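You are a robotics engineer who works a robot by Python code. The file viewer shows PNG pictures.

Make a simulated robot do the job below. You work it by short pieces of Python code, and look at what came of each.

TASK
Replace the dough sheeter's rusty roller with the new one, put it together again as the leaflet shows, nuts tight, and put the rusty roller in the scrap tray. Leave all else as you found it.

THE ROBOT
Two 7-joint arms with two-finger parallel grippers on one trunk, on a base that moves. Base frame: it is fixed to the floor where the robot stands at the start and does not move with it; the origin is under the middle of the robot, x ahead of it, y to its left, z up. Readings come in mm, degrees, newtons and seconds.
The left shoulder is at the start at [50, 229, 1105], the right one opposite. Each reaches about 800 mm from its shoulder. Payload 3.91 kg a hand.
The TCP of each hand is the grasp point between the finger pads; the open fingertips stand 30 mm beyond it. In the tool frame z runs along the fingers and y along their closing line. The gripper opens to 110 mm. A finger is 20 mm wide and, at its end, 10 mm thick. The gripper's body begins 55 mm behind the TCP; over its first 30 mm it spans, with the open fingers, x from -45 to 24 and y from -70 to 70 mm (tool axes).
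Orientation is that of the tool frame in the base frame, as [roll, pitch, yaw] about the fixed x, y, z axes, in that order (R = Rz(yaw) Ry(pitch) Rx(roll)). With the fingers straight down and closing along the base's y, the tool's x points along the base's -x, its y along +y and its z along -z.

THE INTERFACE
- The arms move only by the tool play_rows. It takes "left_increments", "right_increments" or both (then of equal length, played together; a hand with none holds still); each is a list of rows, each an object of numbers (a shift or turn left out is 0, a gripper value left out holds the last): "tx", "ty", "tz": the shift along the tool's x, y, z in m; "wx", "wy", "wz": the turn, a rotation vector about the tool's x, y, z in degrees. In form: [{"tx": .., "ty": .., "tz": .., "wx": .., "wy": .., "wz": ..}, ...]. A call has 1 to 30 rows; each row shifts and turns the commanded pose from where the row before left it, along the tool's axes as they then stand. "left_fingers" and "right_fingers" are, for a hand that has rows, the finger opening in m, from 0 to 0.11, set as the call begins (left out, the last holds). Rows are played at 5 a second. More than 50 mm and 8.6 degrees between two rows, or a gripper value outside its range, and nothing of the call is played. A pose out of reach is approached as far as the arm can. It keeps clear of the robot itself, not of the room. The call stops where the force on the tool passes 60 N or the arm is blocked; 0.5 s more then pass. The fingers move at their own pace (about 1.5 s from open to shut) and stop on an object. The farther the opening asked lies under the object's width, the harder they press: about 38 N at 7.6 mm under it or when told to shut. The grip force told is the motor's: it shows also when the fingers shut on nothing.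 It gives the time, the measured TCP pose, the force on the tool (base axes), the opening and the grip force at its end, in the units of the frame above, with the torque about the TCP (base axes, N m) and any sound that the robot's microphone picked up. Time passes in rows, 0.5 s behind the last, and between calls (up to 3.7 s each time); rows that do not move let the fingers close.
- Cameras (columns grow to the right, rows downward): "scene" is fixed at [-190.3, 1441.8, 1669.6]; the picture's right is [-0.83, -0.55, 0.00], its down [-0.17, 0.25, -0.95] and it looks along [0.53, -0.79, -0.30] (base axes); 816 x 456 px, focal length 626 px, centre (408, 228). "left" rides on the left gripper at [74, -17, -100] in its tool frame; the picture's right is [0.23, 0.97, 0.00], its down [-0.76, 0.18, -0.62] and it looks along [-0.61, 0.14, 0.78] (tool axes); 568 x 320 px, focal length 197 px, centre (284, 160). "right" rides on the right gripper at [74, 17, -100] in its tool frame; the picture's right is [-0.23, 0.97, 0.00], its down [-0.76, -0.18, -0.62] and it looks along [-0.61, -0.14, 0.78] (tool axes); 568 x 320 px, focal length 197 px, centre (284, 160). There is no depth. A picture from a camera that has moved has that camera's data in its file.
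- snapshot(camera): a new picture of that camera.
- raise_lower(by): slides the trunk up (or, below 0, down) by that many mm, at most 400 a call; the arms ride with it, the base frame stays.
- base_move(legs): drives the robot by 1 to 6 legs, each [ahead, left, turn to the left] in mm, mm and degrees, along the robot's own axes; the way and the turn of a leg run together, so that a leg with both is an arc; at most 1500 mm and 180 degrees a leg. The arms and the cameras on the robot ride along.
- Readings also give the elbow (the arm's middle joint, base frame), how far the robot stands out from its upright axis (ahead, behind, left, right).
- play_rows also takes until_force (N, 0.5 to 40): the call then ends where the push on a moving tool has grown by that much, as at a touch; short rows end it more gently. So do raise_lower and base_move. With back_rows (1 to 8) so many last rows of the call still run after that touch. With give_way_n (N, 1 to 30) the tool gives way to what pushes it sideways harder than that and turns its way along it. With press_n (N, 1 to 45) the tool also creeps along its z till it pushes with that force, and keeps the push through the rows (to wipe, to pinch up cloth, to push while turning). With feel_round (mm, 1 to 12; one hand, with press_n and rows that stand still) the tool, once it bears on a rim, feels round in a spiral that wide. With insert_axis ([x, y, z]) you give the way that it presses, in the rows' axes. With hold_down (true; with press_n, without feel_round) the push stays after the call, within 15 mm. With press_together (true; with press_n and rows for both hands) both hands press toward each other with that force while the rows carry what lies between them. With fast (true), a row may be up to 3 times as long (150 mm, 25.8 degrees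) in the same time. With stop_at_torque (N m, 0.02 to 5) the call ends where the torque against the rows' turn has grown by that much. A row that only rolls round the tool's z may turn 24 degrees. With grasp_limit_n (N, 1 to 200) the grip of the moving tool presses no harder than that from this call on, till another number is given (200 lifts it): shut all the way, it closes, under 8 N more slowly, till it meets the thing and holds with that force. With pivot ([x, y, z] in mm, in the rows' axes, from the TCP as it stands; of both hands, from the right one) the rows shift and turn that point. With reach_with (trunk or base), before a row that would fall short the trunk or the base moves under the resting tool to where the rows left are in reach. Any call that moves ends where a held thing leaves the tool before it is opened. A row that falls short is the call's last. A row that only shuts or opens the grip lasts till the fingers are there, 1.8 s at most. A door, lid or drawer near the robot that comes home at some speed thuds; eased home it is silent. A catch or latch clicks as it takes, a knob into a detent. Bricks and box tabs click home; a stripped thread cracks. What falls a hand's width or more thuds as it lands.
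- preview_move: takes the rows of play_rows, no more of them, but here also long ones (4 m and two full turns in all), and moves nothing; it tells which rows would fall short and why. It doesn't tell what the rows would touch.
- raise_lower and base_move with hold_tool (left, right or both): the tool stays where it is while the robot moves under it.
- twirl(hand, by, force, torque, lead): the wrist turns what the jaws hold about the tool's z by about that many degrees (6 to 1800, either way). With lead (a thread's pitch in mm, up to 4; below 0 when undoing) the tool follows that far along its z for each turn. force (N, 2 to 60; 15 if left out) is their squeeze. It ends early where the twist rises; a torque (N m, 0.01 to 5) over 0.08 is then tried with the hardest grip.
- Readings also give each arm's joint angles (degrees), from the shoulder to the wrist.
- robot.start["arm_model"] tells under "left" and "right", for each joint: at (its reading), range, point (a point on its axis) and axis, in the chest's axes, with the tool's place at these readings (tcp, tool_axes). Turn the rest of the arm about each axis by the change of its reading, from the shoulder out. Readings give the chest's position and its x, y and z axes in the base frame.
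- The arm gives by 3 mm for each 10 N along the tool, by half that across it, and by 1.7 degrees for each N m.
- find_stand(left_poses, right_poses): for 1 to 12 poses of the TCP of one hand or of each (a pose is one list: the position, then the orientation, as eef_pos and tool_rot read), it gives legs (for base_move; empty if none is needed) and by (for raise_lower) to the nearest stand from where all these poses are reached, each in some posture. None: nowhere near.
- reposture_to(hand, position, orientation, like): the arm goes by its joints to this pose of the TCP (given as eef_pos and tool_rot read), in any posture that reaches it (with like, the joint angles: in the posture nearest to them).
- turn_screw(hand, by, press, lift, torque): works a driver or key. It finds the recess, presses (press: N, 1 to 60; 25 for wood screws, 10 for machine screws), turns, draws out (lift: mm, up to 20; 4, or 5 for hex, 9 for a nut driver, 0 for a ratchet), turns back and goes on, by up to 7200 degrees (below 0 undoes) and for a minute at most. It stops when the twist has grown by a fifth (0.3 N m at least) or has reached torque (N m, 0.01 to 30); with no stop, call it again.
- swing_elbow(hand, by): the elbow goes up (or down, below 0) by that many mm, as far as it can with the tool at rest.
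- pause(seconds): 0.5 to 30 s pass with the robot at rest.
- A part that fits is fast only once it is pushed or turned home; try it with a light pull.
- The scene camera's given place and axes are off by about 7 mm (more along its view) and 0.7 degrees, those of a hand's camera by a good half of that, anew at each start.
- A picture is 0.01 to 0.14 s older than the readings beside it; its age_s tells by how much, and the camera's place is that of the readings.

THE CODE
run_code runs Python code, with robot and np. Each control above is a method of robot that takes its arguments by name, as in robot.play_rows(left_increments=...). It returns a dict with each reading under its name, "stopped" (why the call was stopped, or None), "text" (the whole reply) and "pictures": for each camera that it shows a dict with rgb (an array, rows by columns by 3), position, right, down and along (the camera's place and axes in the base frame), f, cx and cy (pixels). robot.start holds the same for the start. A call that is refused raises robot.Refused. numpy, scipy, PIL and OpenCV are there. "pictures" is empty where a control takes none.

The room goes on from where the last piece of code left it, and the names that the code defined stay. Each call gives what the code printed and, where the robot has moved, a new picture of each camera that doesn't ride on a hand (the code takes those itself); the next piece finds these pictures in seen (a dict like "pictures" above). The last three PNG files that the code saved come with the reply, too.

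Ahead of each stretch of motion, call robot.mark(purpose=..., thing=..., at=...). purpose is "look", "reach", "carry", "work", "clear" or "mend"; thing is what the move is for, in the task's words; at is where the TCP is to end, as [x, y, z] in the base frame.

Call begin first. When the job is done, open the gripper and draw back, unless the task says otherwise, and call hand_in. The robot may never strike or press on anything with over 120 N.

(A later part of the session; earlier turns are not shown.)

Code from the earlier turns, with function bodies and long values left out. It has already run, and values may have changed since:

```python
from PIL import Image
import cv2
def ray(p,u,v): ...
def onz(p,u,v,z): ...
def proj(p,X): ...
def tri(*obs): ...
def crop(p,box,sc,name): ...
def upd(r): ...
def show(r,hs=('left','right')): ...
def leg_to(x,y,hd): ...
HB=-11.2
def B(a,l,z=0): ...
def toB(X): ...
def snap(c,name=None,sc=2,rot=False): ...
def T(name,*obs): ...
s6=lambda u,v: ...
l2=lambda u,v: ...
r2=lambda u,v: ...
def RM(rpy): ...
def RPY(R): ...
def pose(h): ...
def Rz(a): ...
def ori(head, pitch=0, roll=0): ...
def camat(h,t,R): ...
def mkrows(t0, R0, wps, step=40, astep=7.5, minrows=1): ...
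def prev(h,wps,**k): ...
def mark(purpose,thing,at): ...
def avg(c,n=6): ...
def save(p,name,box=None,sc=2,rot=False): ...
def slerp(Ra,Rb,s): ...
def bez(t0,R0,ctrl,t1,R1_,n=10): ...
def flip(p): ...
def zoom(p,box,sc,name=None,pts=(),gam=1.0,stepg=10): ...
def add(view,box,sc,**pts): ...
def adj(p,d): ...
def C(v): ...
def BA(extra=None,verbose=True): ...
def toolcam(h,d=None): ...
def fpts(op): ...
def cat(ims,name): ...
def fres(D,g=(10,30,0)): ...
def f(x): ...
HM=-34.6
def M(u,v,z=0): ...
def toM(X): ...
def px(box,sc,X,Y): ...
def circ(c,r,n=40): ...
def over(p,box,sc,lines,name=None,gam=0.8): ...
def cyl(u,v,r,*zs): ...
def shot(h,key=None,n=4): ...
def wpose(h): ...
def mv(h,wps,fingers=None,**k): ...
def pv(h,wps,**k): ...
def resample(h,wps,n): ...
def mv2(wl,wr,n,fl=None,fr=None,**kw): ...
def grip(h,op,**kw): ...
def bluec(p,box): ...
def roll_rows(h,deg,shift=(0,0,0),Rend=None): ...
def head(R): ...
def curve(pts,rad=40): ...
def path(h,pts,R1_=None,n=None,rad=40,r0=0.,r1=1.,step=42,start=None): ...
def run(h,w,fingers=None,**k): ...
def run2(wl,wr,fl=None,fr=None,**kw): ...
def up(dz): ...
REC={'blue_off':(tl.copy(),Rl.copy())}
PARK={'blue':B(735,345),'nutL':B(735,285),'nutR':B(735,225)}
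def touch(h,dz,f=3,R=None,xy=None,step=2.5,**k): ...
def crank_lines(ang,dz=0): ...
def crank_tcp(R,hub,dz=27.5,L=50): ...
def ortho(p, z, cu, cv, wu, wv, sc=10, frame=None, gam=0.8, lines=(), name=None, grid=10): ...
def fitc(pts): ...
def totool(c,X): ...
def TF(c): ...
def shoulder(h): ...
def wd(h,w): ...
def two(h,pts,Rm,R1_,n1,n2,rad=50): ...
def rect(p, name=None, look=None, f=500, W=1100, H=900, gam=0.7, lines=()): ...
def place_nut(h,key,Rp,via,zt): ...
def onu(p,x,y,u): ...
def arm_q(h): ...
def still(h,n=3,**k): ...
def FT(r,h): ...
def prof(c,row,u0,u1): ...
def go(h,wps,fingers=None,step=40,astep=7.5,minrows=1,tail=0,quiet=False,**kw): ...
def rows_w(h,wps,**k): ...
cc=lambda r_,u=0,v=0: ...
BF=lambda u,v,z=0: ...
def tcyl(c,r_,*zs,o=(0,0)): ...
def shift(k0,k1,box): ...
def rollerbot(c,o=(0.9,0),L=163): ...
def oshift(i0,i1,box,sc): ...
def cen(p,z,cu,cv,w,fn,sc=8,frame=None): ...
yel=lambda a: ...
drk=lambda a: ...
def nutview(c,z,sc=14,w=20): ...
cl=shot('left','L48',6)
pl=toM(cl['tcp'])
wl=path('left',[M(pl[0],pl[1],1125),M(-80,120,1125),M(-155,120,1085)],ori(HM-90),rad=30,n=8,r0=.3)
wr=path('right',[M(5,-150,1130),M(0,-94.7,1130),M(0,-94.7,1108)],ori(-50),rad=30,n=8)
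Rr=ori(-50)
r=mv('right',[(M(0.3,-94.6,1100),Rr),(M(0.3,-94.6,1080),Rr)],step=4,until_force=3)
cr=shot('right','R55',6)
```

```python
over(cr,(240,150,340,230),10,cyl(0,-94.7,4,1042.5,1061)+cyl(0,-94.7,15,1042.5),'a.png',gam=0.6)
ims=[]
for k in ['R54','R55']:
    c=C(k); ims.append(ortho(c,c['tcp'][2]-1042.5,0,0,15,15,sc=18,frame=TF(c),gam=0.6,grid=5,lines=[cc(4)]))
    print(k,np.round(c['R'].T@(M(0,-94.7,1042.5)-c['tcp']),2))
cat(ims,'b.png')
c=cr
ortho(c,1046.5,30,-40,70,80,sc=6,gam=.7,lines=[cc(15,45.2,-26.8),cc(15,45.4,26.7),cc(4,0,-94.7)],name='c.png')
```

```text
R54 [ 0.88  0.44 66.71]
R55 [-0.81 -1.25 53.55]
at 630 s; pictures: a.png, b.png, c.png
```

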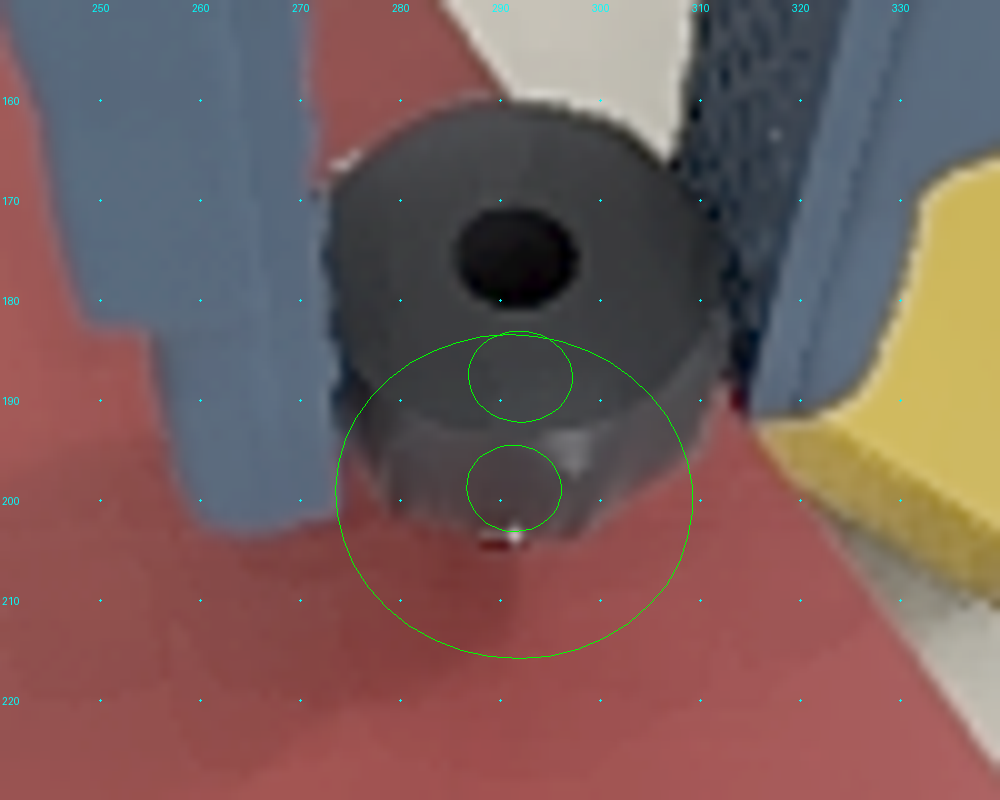

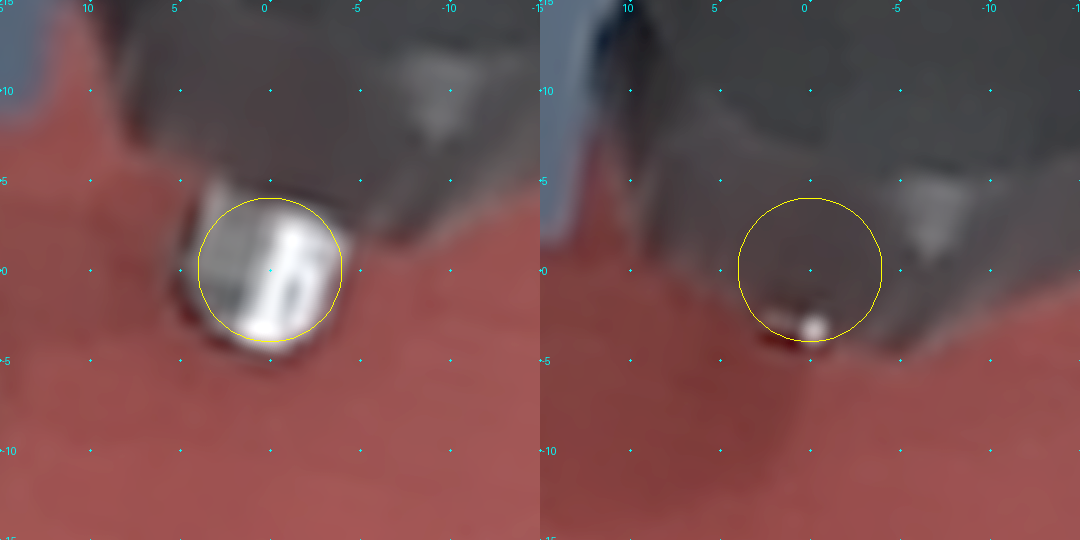

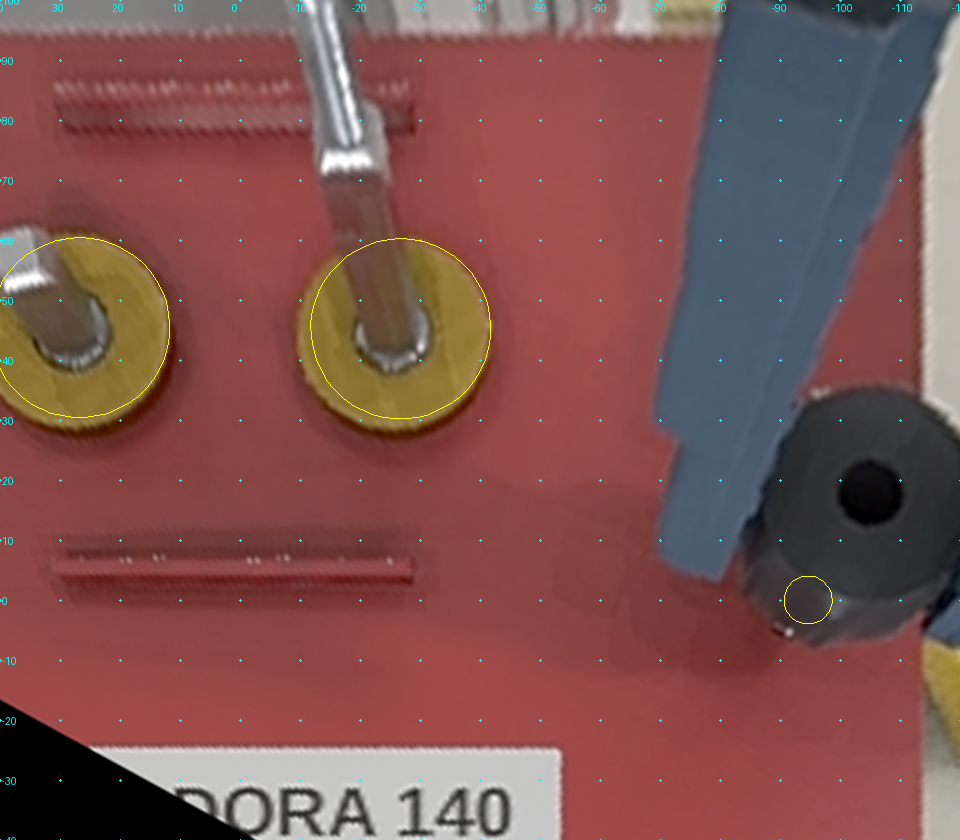

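```python
def g(c,z,cu,cv,wu,wv,sc=6): return np.array(ortho(c,z,cu,cv,wu,wv,sc=sc,grid=1000).convert('L')).astype(np.float32)
def reg(a,b):
    W=np.eye(2,3,dtype=np.float32)
    cc_,W=cv2.findTransformECC(a[20:,20:].copy(),b[20:,20:].copy(),W,cv2.MOTION_TRANSLATION,(3,200,1e-6),None,5)
    return -W[1,2]/6,-W[0,2]/6,cc_
a=C('R54');b=C('R55')
for (cu,cv,wu,wv,z) in [(-36,-35,18,28,1042.5),(5,-20,12,22,1044),(35,-27,12,22,1046.5)]:
    print(reg(g(a,z,cu,cv,wu,wv),g(b,z,cu,cv,wu,wv)))
print(toM(TF(a)(-0.4,0.4,a['tcp'][2]-1042.5)),toM(TF(b)(0,0,35.3)))
```

```text
(np.float32(-1.1586322), np.float32(1.0344558), 0.9935833390340786)
(np.float32(-1.3359785), np.float32(0.89797115), 0.8357752782065127)
(np.float32(-1.3320923), np.float32(0.94656295), 0.9591603412983347)
[   0.45  -94.86 1042.5 ] [  -0.44  -93.38 1060.76]
at 630 s; pictures: none, as the robot has not moved
```

```python
mark('work','right black nut',M(0,-94.7,1084))
r=upd(robot.play_rows(right_increments=[dict(tx=0.)]*3,press_n=6,feel_round=2))
print(r['text'][-500:]); show(r,('right',)); print(FT(r,'right'))
cr=shot('right','R56',6)
print(toM(cr['tcp']),head(cr['R']))
cat([nutview(cr,cr['tcp'][2]-17)],'b.png')
```

```text
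rip_force: 17.8
right_joint angles: [97.0, 28.7, -97.4, 97.1, -84.6, 85.1, -56.5]
right_elbow: [738.1, -356.7, 1297.5]
right joints allow a turn about the tool's z of: [230.0, -110.0]
the right tool went since the first touch: [0.0, 0.0, -0.8]
trunk travel left (down, up): [-482.0, 21.0]
robot x, y, heading: [378.6, -30.1, 5.8]
stands out: [540.0, 295.0, 476.0, 423.0]
chest position: [375.3, -30.4, 1261.8]
chest axes: [[0.9949, 0.1012, 0.0005], [-0.1012, 0.9949, 0.0003], [-0.0005, -0.0004, 1.0]]
stopped: None | clock 648.4
right [844.8, -74.5, 1081.9] [179.8, 0.0, 130.0] F [-0.9, -3.7, 3.0] T [0.02, 0.02, -0.05] open 28.2 grip 17.8 q [97.0, 28.7, -97.4, 97.1, -84.6, 85.1, -56.5]
(array([ 0.67, -0.53,  4.8 ]), array([ 0.01,  0.03, -0.05]))
[   0.88  -95.9  1081.28] -49.94788492546791
at 648 s; pictures: scene, b.png
```

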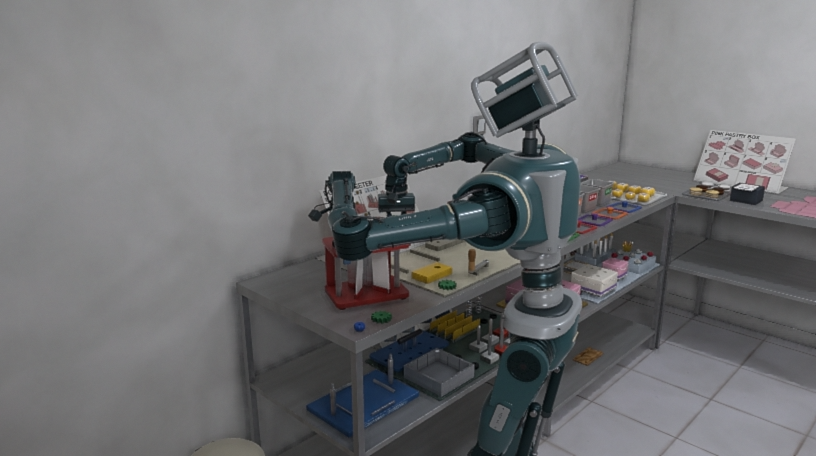

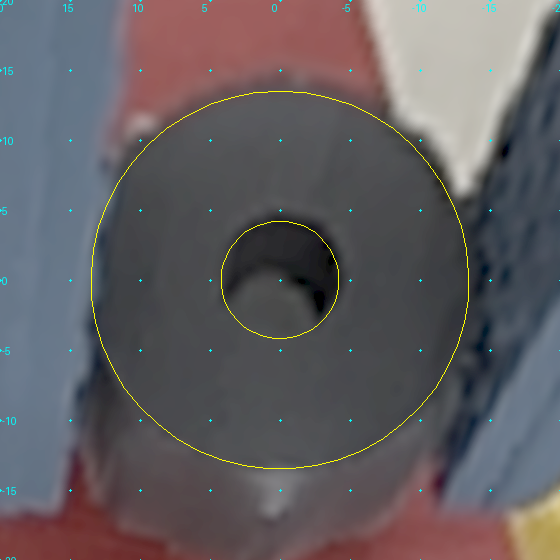

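```python
mark('work','right black nut',M(0,-94.7,1077))
r=upd(robot.twirl(hand='right',by=1800,force=20,torque=1.0,lead=1.5))
print(r['text'][-200:]); show(r,('right',)); print(r['right_elbow'])
cr=shot('right','R57',6)
print(toM(cr['tcp']),head(cr['R']))
over(cr,(180,130,400,320),4,cyl(0,-94.7,4,1061)+cyl(0,-94.7,14,1042.5,1061.3),'a.png',gam=0.6)
cat([nutview(cr,1063)],'b.png')
```

```text
0.1, 5.8]
stands out: [540.0, 295.0, 476.0, 420.0]
chest position: [375.0, -30.8, 1261.5]
chest axes: [[0.9949, 0.1012, 0.0], [-0.1012, 0.9949, 0.0], [0.0, 0.0, 1.0]]
fingers rolled: 1110.0
strokes: 7
stopped: None | clock 706.9
right [843.6, -74.9, 1078.9] [-179.7, -0.8, -81.0] F [0.4, 0.6, -0.2] T [-0.01, 0.01, 0.0] open 44.1 grip 0.1 q [79.6, 27.5, -75.3, 97.2, -98.7, 101.4, 154.5]
[740.5, -352.1, 1215.9]
[  -0.04  -95.09 1078.64] 98.97070501840061
at 707 s; pictures: scene, a.png, b.png
```

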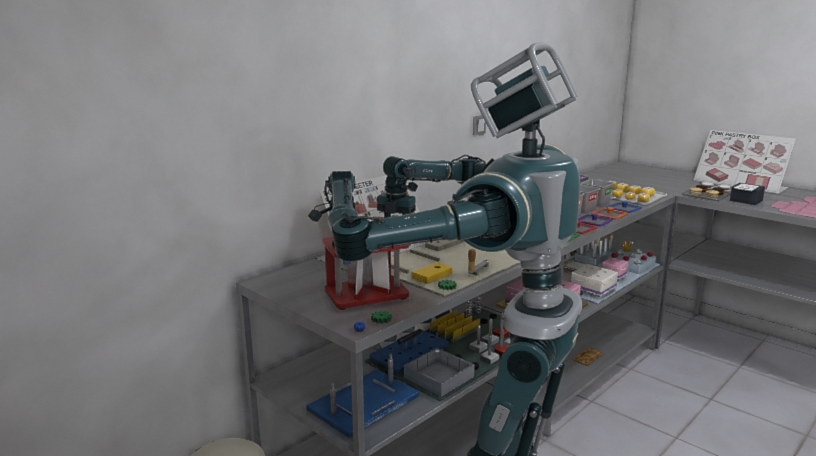

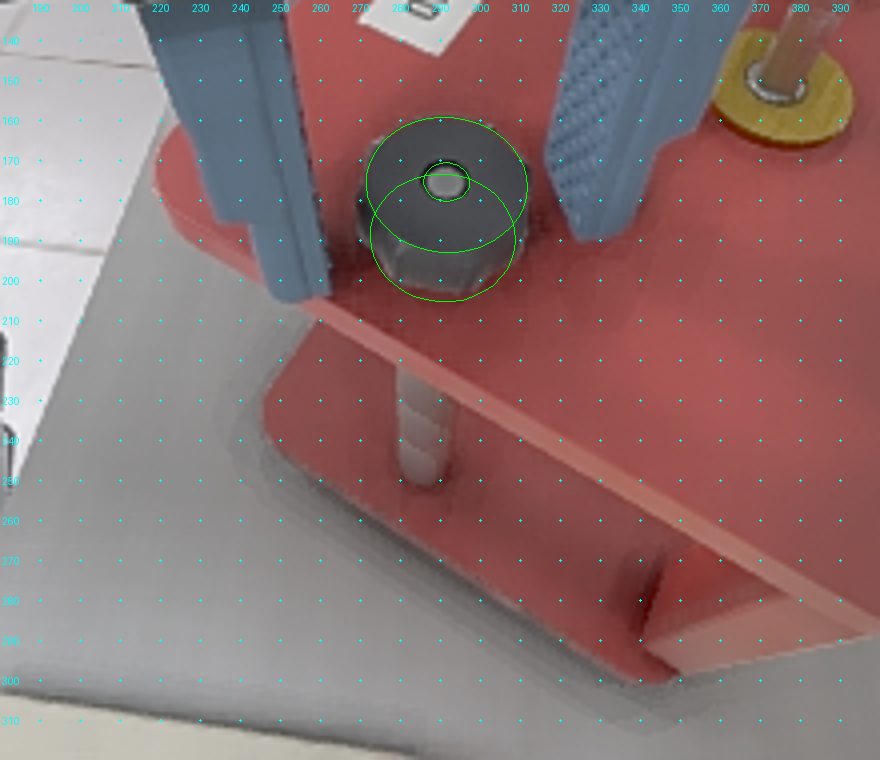

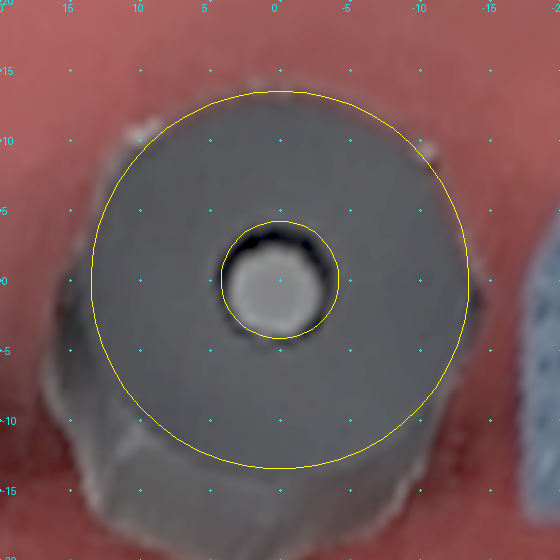

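```python
r=upd(robot.swing_elbow(hand='right',by=80)); show(r,('right',))
r=upd(robot.twirl(hand='right',by=900,force=20,torque=1.0,lead=1.5))
print(r['text'][-200:]); show(r,('right',)); print(r['right_elbow'])
cr=shot('right','R58',6)
print(toM(cr['tcp']),head(cr['R']))
Image.fromarray(cr['rgb']).resize((1136,640),Image.BICUBIC).save('a.png')
cat([nutview(cr,1061.3)],'b.png')
```

```text
stopped: None | clock 708.1
right [843.6, -75.3, 1078.8] [-179.6, -0.8, -81.0] F [-1.0, -0.6, -0.3] T [0.0, 0.01, 0.01] open 44.1 grip 0.1 q [97.5, 28.4, -98.2, 97.3, -84.7, 85.2, 155.0]
 [375.4, -29.9, 1261.5]
chest axes: [[0.9949, 0.1012, 0.0], [-0.1012, 0.9949, 0.0], [0.0, 0.0, 1.0]]
fingers rolled: 425.0
strokes: 5
stopped: it turns too hard, or the strokes slip, at about 0.85 N m
stopped: it turns too hard, or the strokes slip, at about 0.85 N m | clock 752.1
right [845.2, -74.1, 1076.8] [179.9, -0.3, 3.8] F [0.6, 0.8, -0.8] T [-0.02, -0.01, 0.01] open 43.9 grip 0.0 q [85.9, 28.7, -83.5, 97.0, -93.4, 95.0, 70.0]
[739.9, -354.6, 1240.0]
[   1.53  -94.61 1076.44] -176.1904104400019
at 752 s; pictures: scene, a.png, b.png
```

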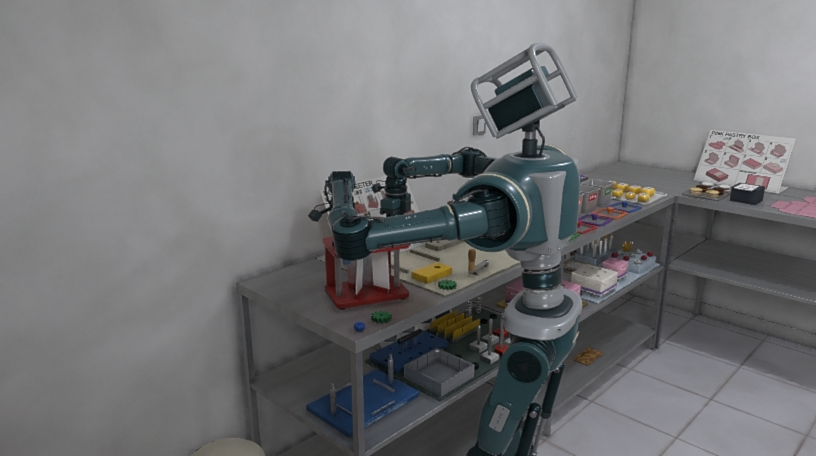

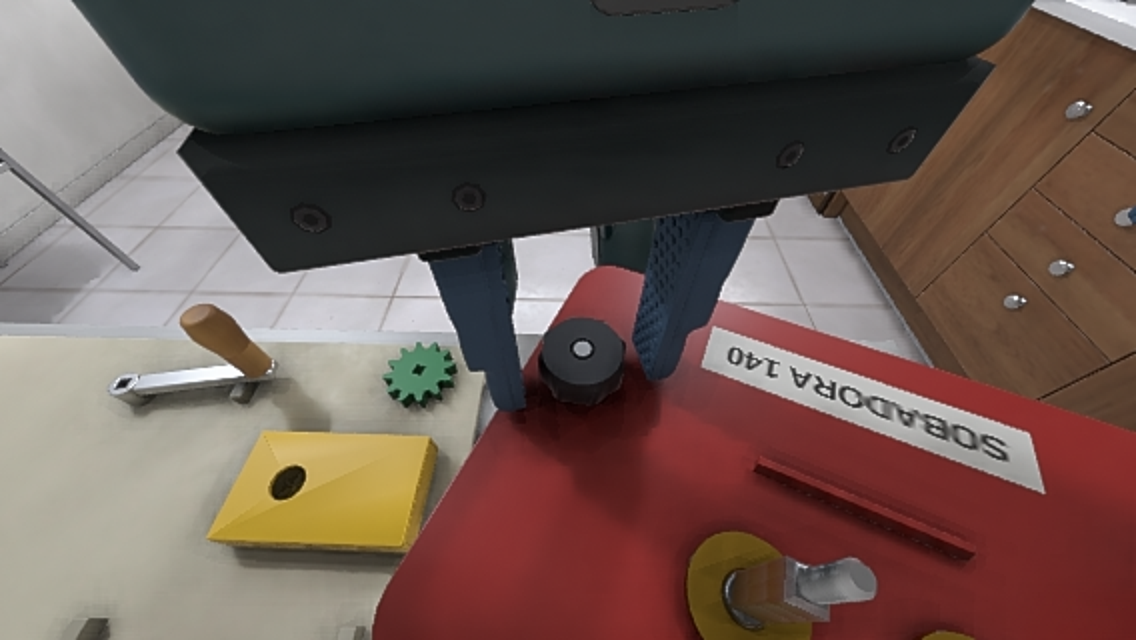

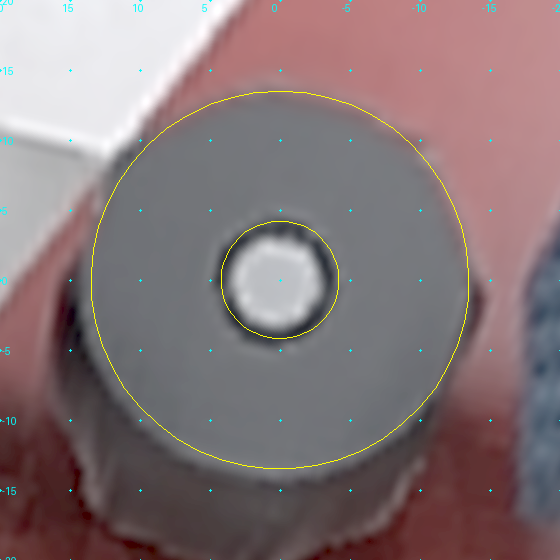

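```python
cl=shot('left','L49')
pr=toM(cr['tcp'])
gl=PARK['gL']+up(930); gr=PARK['gR']+up(937)
print(head(REC['gL_park'][1]),head(REC['gR_park'][1]),head(REC['gL_on'][1])-HM,head(REC['gR_on'][1])-HM)
# first row(s): rise clear of the nut before the fingers open wider
wr=path('right',[M(pr[0],pr[1],1125),M(-25,-245,1110),gr+up(50),gr],ori(HB-90),rad=45,r0=.15,n=11)
wl=path('left',[gl+up(60),gl],ori(HM-90),rad=45,n=len(wr))
print([np.round(toM(t)) for t,R in wl]);print([np.round(toM(t)) for t,R in wr]); print(wd('left',wl),wd('right',wr))
pv('left',wl,step=49.5,astep=8.5); pv('right',wr,step=49.5,astep=8.5)
```

```text
-124.8 -101.30000000000001 -95.1 -73.10000000000002
[array([-156.,  112., 1078.]), array([-156.,   98., 1065.]), array([-157.,   83., 1051.]), array([-157.,   69., 1038.]), array([-157.,   55., 1025.]), array([-157.,   41., 1012.]), array([-158.,   29.,  996.]), array([-158.,   20.,  979.]), array([-158.,   17.,  960.]), array([-158.,   17.,  941.]), array([-158.,   17.,  930.])]
[array([   2.,  -95., 1095.]), array([  -2., -113., 1120.]), array([  -8., -147., 1120.]), array([ -14., -181., 1116.]), array([ -20., -214., 1112.]), array([ -25., -241., 1092.]), array([ -28., -251., 1059.]), array([ -29., -254., 1025.]), array([ -31., -257.,  991.]), array([ -31., -259.,  956.]), array([ -31., -259.,  937.])]
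[430, 422, 416, 410, 405, 401, 399, 399, 403, 409, 412] [434, 419, 388, 356, 326, 300, 291, 291, 295, 306, 313]
11 rows: every row is in reach
11 rows: every row is in reach
at 752 s; pictures: scene
```

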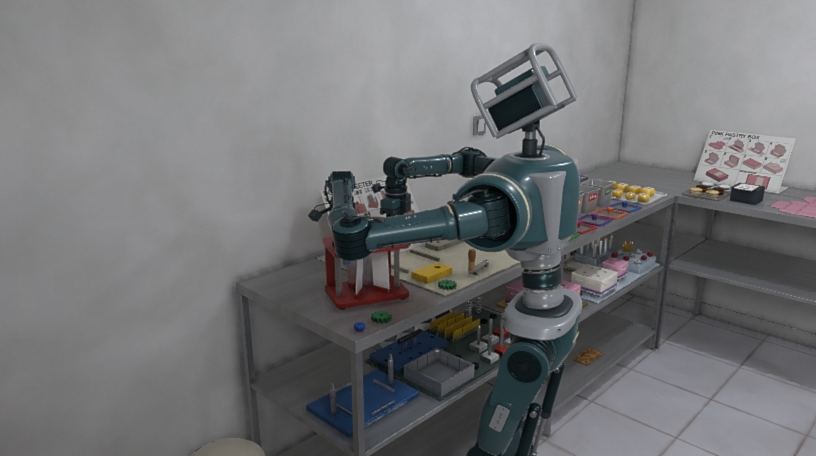

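```python
mark('reach','green gears',gl)
r=run2(wl,wr,73,73)
cl=shot('left','L50',6);cr=shot('right','R59',6)
print(cl['tcp'],cr['tcp'],head(cl['R']),head(cr['R']))
def gearl(ang,u=0,v=0):
    a=np.radians(ang); sq=[(u+6.65*np.cos(a+np.pi/4+k*np.pi/2),v+6.65*np.sin(a+np.pi/4+k*np.pi/2)) for k in range(5)]
    return [sq,cc(30.5,u,v)]+[[(u+24*np.cos(a+k*np.pi/6),v+24*np.sin(a+k*np.pi/6)),(u+33*np.cos(a+k*np.pi/6),v+33*np.sin(a+k*np.pi/6))] for k in range(12)]
def gearview(c,depth,ang,u=0,v=0,sc=7,w=40): return ortho(c,depth,0,0,w,w,sc=sc,frame=TF(c),gam=.7,lines=gearl(ang,u,v))
cat([gearview(cl,cl['tcp'][2]-875.5,15),gearview(cr,cr['tcp'][2]-881.3,-15)],'b.png')
```

```text
stopped: None | clock 754.8
left [776.1, 107.8, 931.6] [-180.0, 0.1, 55.4] F [0.0, 0.2, -0.3] T [0.01, 0.01, 0.01] open 72.9 grip 0.0 q [63.4, 31.3, -82.9, 103.0, 66.5, -88.1, -59.7]
right [724.1, -190.5, 936.2] [180.0, 0.1, 78.9] F [1.4, -1.8, 0.5] T [0.01, 0.02, 0.0] open 72.8 grip 0.1 q [68.5, 54.9, -94.2, 125.9, -113.1, 80.1, 0.5]
[777.62 105.69 930.  ] [ 725.7  -191.56  936.81] -124.63621258116173 -101.03371369765422
at 755 s; pictures: scene, b.png
```

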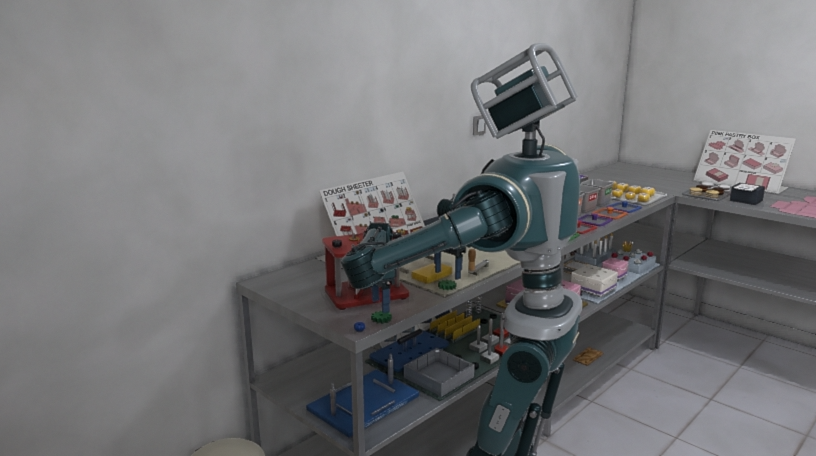

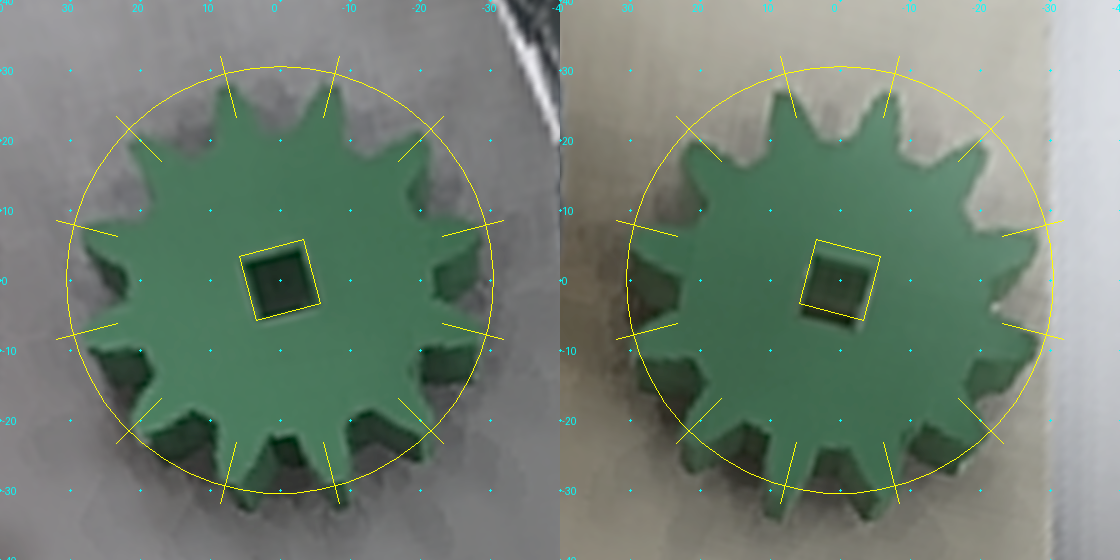

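```python
tl=TF(cl)(-0.3,-0.1,0); tl[2]=893.0
tr=TF(cr)(-1.6,0.7,0); tr[2]=899.8
wl=path('left',[tl],ori(HM-90),n=3); wr=path('right',[tr],ori(HB-90),n=3)
mark('reach','green gears',tl)
r=run2(wl,wr)
r=upd(robot.play_rows(left_increments=[dict(tx=0.)],right_increments=[dict(tx=0.)],left_fingers=0.0,right_fingers=0.0,grasp_limit_n=25)); show(r)
cl=shot('left','L51',6);cr=shot('right','R60',6)
print(cl['tcp'],cr['tcp'])
cat([gearview(cl,18.2,15),gearview(cr,18.2,-15)],'b.png')
cat([gearview(cl,18.2,15,sc=28,w=10),gearview(cr,18.2,-15,sc=28,w=10)],'c.png')
```

```text
stopped: None | clock 755.9
left [777.7, 106.5, 894.4] [-180.0, 0.1, 55.4] F [-0.8, -0.7, 0.0] T [-0.01, -0.01, -0.02] open 72.9 grip 0.1 q [60.1, 30.4, -84.8, 99.4, 63.1, -84.2, -61.1]
right [724.5, -190.4, 900.7] [-179.9, 0.0, 78.7] F [0.9, -0.5, -0.1] T [-0.05, 0.0, 0.0] open 72.8 grip 0.1 q [64.5, 53.3, -96.2, 122.2, -117.6, 76.5, 0.2]
stopped: None | clock 757.0
left [776.6, 108.3, 894.1] [-180.0, 0.1, 55.4] F [-0.1, -0.8, 0.1] T [0.04, 0.01, -0.03] open 57.4 grip 21.9 q [60.1, 30.6, -84.8, 99.6, 63.1, -84.2, -61.1]
right [724.9, -190.1, 900.7] [-179.9, 0.0, 78.7] F [0.8, -0.6, -0.1] T [-0.01, 0.01, 0.02] open 57.9 grip 22.5 q [64.5, 53.2, -96.2, 122.1, -117.6, 76.5, 0.2]
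[777.35 107.49 894.22] [ 725.18 -191.55  900.86]
at 757 s; pictures: scene, b.png, c.png
```

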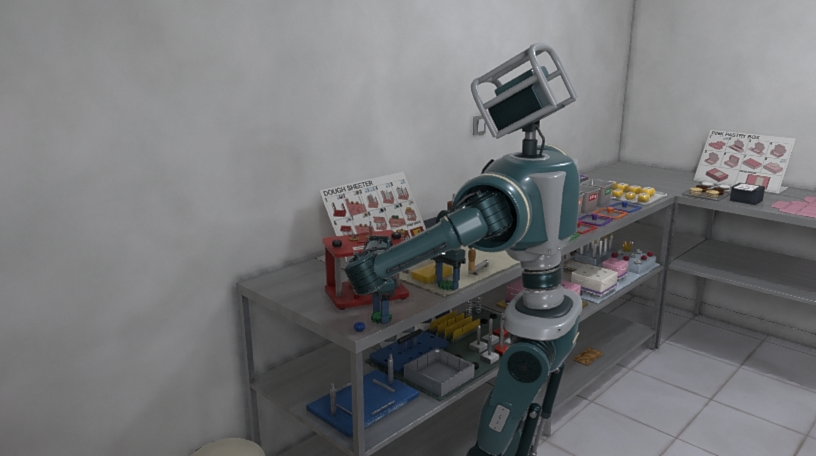

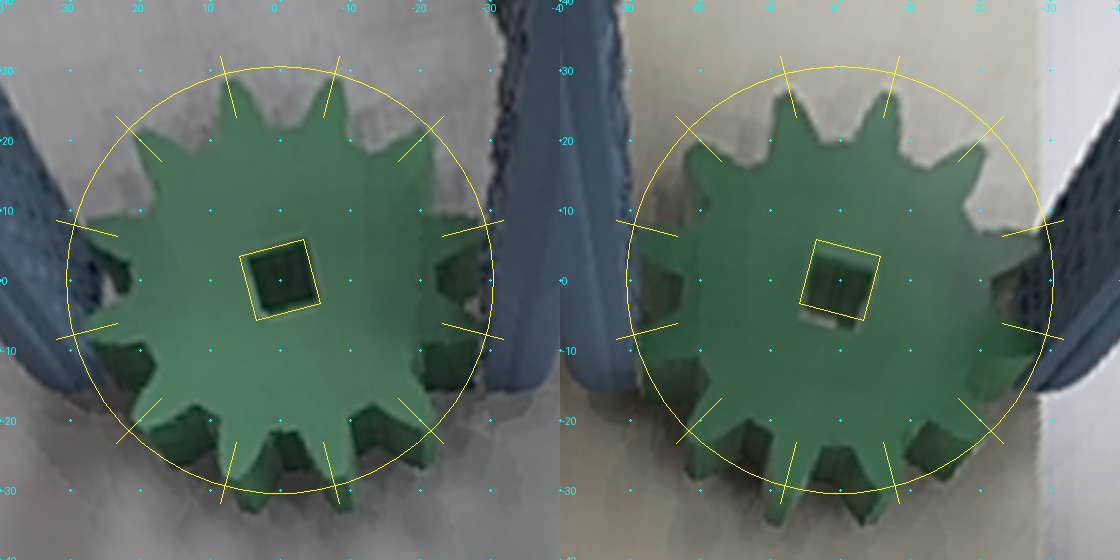

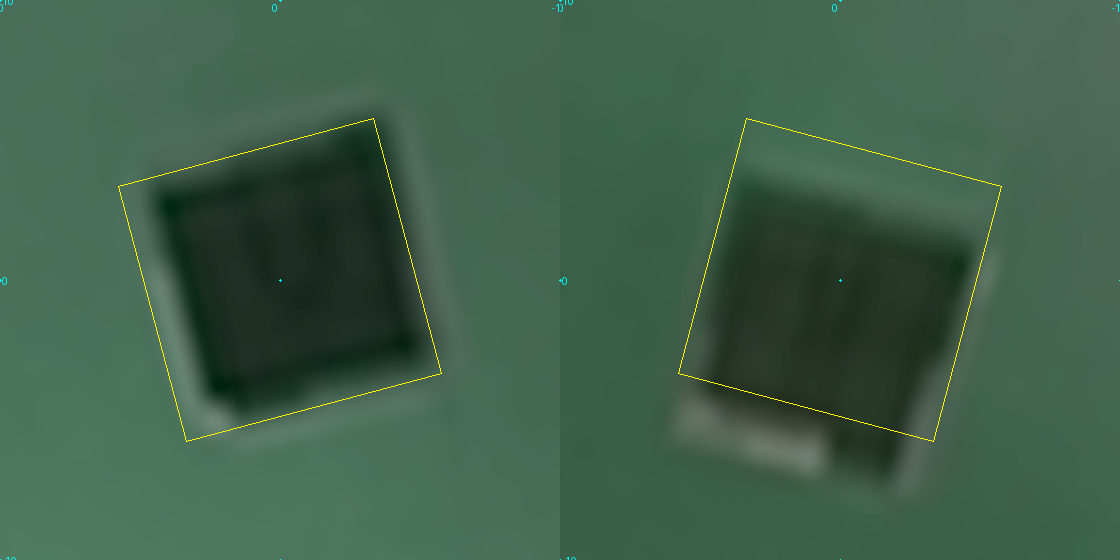

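```python
def sq(u,v,ang,s=8):
    a=np.radians(ang); return [(u+s*.7071*np.cos(a+np.pi/4+k*np.pi/2),v+s*.7071*np.sin(a+np.pi/4+k*np.pi/2)) for k in range(5)]
ims=[]
for k in ['L45','L46','L47','R54']:
    c=C(k); ims.append(ortho(c,1060,45,27,10,10,sc=16,gam=.8,lines=[sq(45.4,26.7,13)],grid=5))
cat(ims,'a.png')
ims=[]
for k in ['L45','L46','R54','R58']:
    c=C(k); ims.append(ortho(c,1078,45,-27,10,10,sc=16,gam=.8,lines=[sq(45.2,-26.8,1.8)],grid=5))
cat(ims,'b.png')
ims=[]
for k in ['L45','L46','R54']:
    c=C(k); ims.append(ortho(c,1046.5,45,0,22,48,sc=4,gam=.8,lines=[cc(15.5,45.2,-26.8),cc(15.5,45.4,26.7)]))
cat(ims,'c.png')
```

```text
at 757 s; pictures: a.png, b.png, c.png
```

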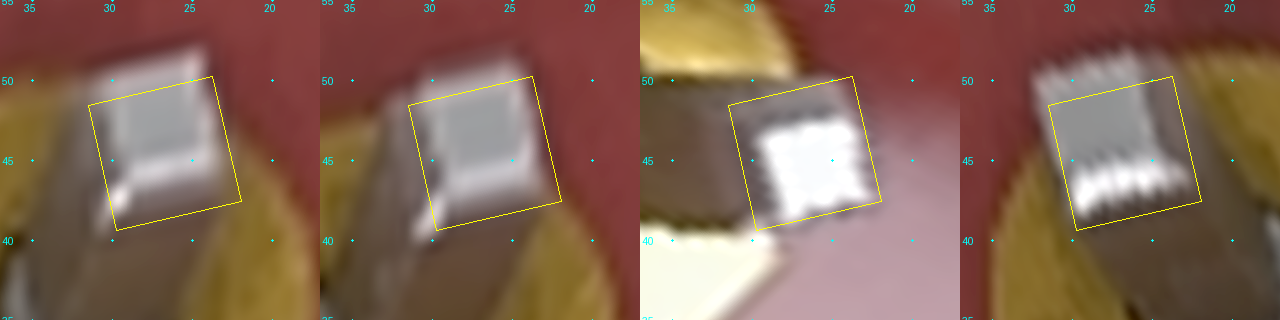

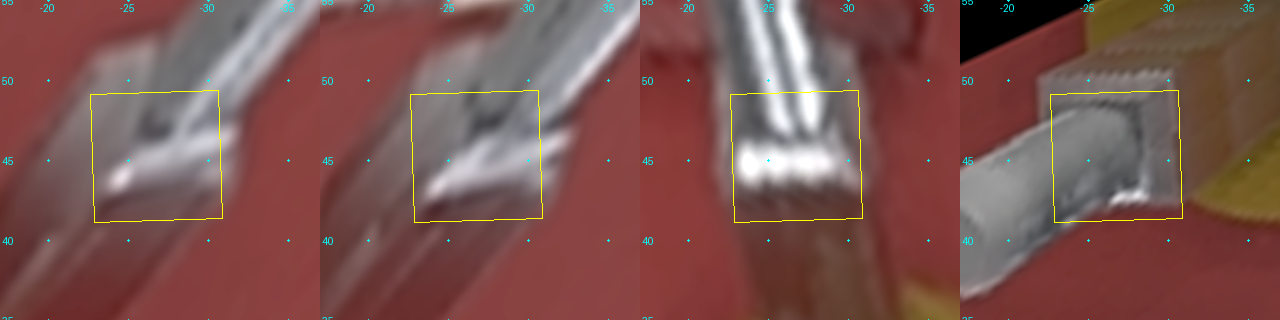

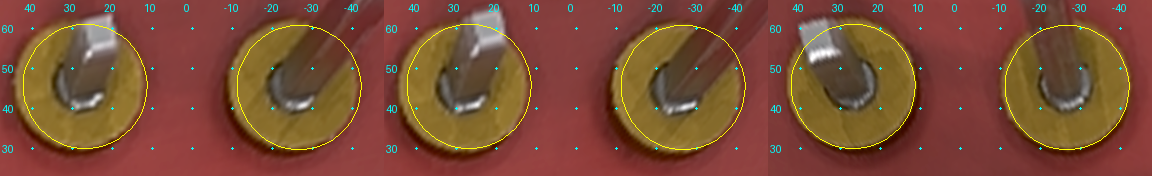

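```python
RgL=ori(HM-90-2.5)
pl=toM(cl['tcp']); pr=toM(cr['tcp'])
tL=M(45.6,26.9,1106)-RgL@np.array([-0.2,-0.4,0])
wl=path('left',[M(pl[0],pl[1],1050),M(-70,24,1125),tL+up(19),tL],RgL,rad=50)
RgR=ori(HM-90+16)
wr=path('right',[M(pr[0],pr[1],1060),M(0,-235,1150)],RgR,rad=45,n=len(wl))
print([np.round(toM(t)) for t,R in wl]);print([np.round(toM(t)) for t,R in wr]); print(wd('left',wl),wd('right',wr))
pv('left',wl,step=49.5,astep=8.5); pv('right',wr,step=49.5,astep=8.5)
mark('carry','green gears',tL)
r=run2(wl,wr)
cl=shot('left','L52',6);cr=shot('right','R61',6)
print(toM(cl['tcp']),head(cl['R'])-HM)
Image.fromarray(cl['rgb']).resize((1136,640),Image.BICUBIC).save('a.png')
ortho(cl,1042.5,30,30,70,90,sc=6,gam=.7,lines=[cc(15,45.2,-26.8),cc(15,45.4,26.7),cc(14,0,94.7),[(-24,-53),(-24,53)],[(7,-29),(7,30)]],name='c.png')
cat([gearview(cl,18.2,15),gearview(cl,18.2,15,sc=28,w=10)],'b.png')
```

```text
[array([-159.,   18.,  915.]), array([-159.,   18.,  954.]), array([-159.,   18.,  993.]), array([-155.,   18., 1031.]), array([-137.,   19., 1065.]), array([-109.,   21., 1092.]), array([ -77.,   23., 1113.]), array([ -40.,   25., 1124.]), array([  -2.,   26., 1125.]), array([  37.,   27., 1122.]), array([  46.,   27., 1106.])]
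[array([ -32., -258.,  915.]), array([ -32., -258.,  940.]), array([ -32., -258.,  966.]), array([ -32., -258.,  991.]), array([ -32., -258., 1016.]), array([ -31., -257., 1042.]), array([ -27., -254., 1066.]), array([ -21., -250., 1091.]), array([ -13., -244., 1114.]), array([  -5., -238., 1137.]), array([   0., -235., 1150.])]
[417, 404, 395, 393, 408, 435, 468, 505, 542, 579, 587] [323, 312, 302, 294, 288, 286, 289, 297, 309, 323, 331]
11 rows: every row is in reach
11 rows: every row is in reach
stopped: None | clock 759.7
left [950.9, -1.6, 1105.3] [-179.8, -0.2, 52.9] F [0.4, 0.3, -0.6] T [0.0, 0.0, 0.01] open 57.4 grip 22.4 q [89.6, -6.9, -78.5, 40.1, 80.7, -97.3, -86.6]
right [764.5, -189.6, 1150.1] [179.9, -0.1, 71.3] F [0.2, 1.4, -0.6] T [0.01, -0.01, 0.01] open 57.9 grip 21.6 q [92.2, 53.0, -76.2, 121.8, -80.6, 102.4, 4.5]
[  46.16   25.79 1105.38] -92.64165713502788
at 760 s; pictures: scene, a.png, c.png, b.png
```

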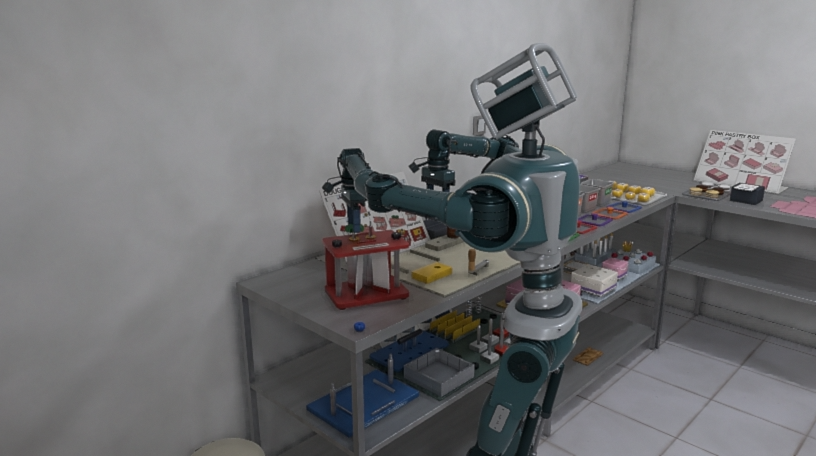

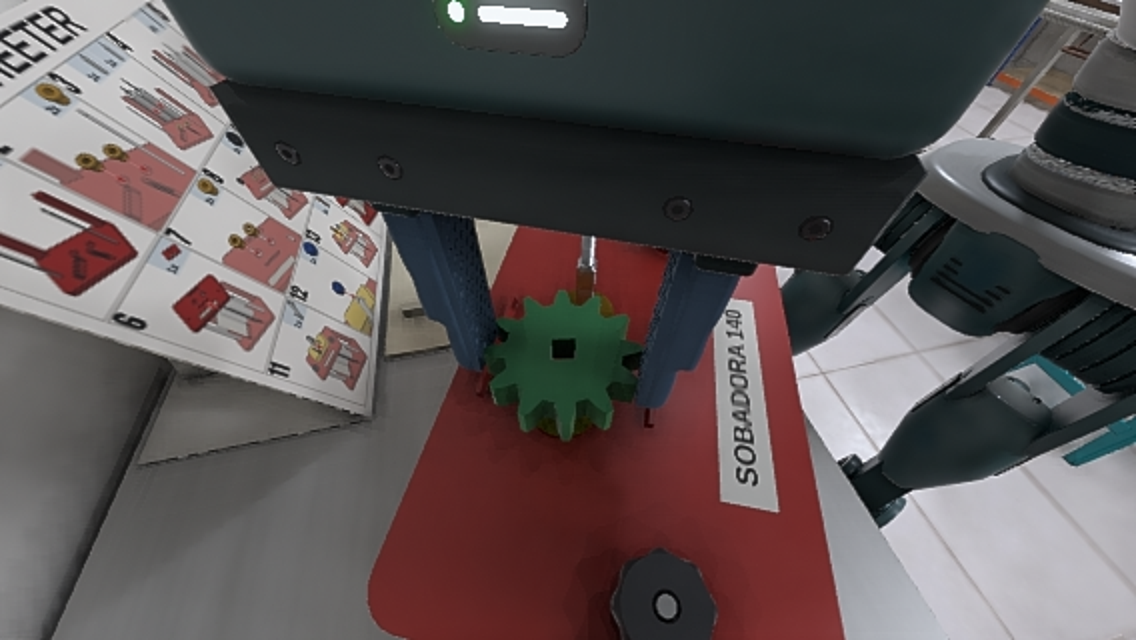

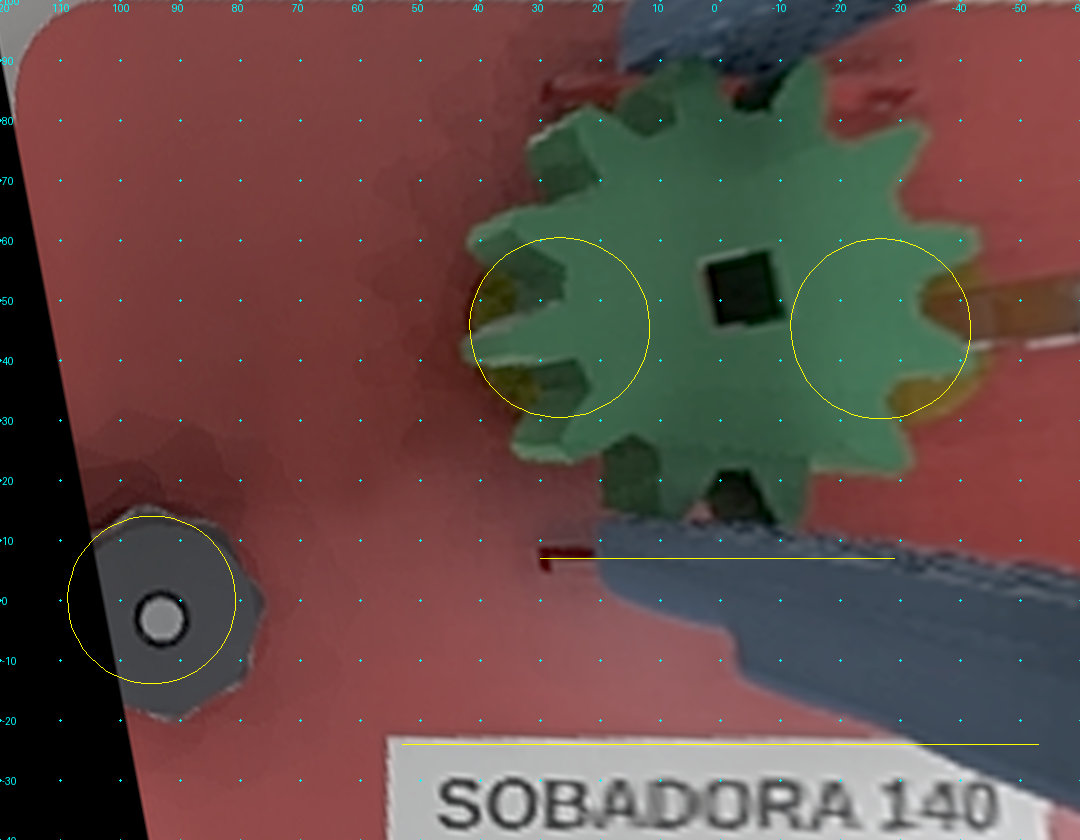

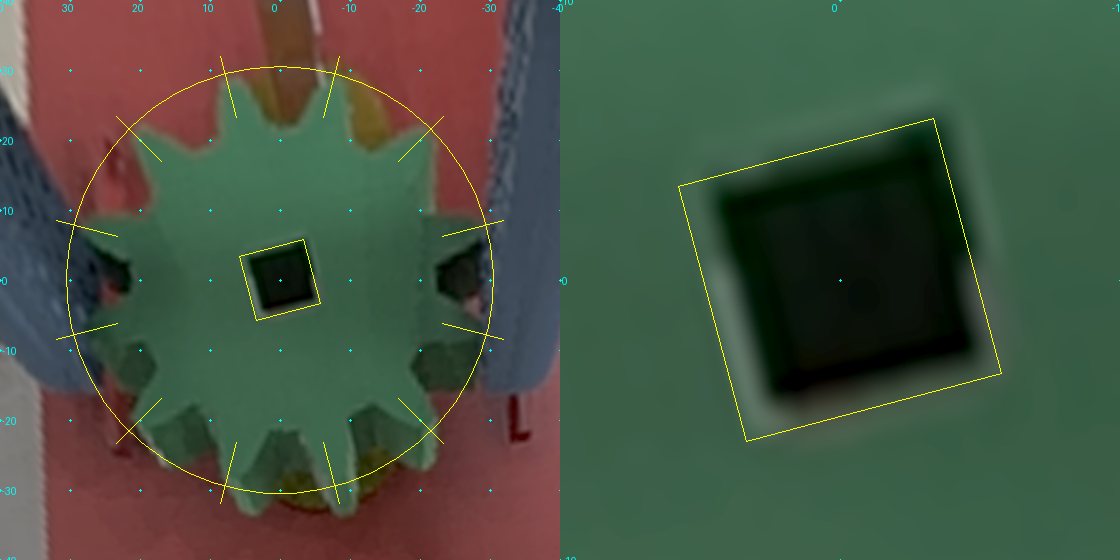

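```python
a=ortho(cl,1061,0,94.7,10,10,sc=20,gam=.7,lines=[cc(3.5,0,94.7)],grid=5)
b=ortho(cl,1046.5,45,33,20,14,sc=10,gam=.45,lines=[cc(15.7,45.4,26.7)],grid=5)
c_=ortho(cl,1046.5,45,-33,20,14,sc=10,gam=.45,lines=[cc(15.7,45.2,-26.8)],grid=5)
cat([a,b,c_],'a.png')
for k in ['L45','L46','L47','L48']:
    print(k, reg(g(C(k),1042.5,-36,35,16,24),g(cl,1042.5,-36,35,16,24)) if k in('L45','L46') else '')
print(toM(TF(cl)(0.3,-0.4,25)))
```

```text
L45 (np.float32(-0.55692464), np.float32(-0.7999203), 0.9714757237942518)
L46 (np.float32(0.018803498), np.float32(-0.9706494), 0.9710310583915213)
L47 
L48 
[  45.68   25.6  1080.38]
at 760 s; pictures: a.png
```

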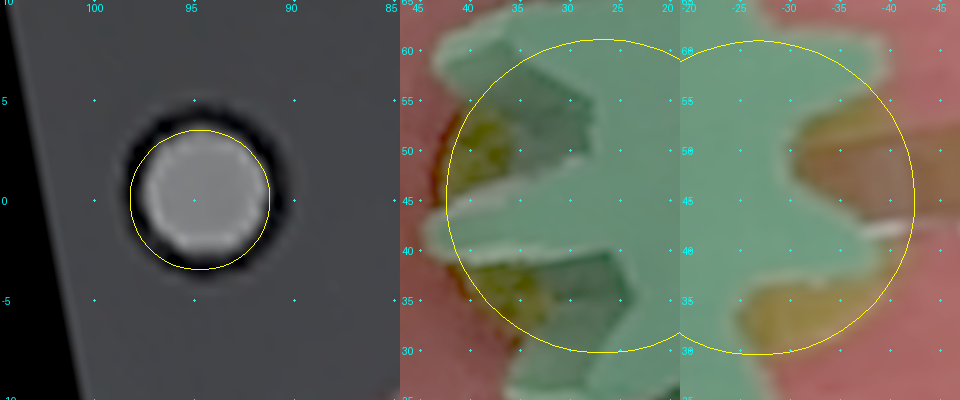

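```python
t,R=wpose('left'); p=toM(t)+np.array([-0.2,1.1,0])
mark('carry','left green gear',M(p[0],p[1],1078.5))
r=mv('left',[(M(p[0],p[1],1096),RgL),(M(p[0],p[1],1075.5),RgL)],step=4,until_force=4)
print(FT(r,'left'))
cl=shot('left','L53',6)
print(toM(cl['tcp']),head(cl['R'])-HM)
cat([gearview(cl,18.2,15),gearview(cl,18.2,15,sc=28,w=10)],'b.png')
```

```text
stopped: stopped in row 5 (left hand): the force on the tool changed by as much as was asked; the commanded pose now lies on the row's line, as far along as the tool got | clock 761.2
left [950.9, -1.7, 1097.1] [179.7, 0.0, 52.9] F [-0.7, 0.2, 0.8] T [0.0, -0.03, 0.0] open 57.4 grip 22.9 q [88.5, -6.4, -78.4, 41.0, 80.0, -96.3, -86.3]
  err [-0.46 -1.12 21.68] [-0.18 -0.24  0.  ]
(array([-0.69, -0.23,  0.8 ]), array([ 0.02, -0.02,  0.  ]))
[  47.13   27.23 1095.49] -92.44147219199206
at 761 s; pictures: scene, b.png
```

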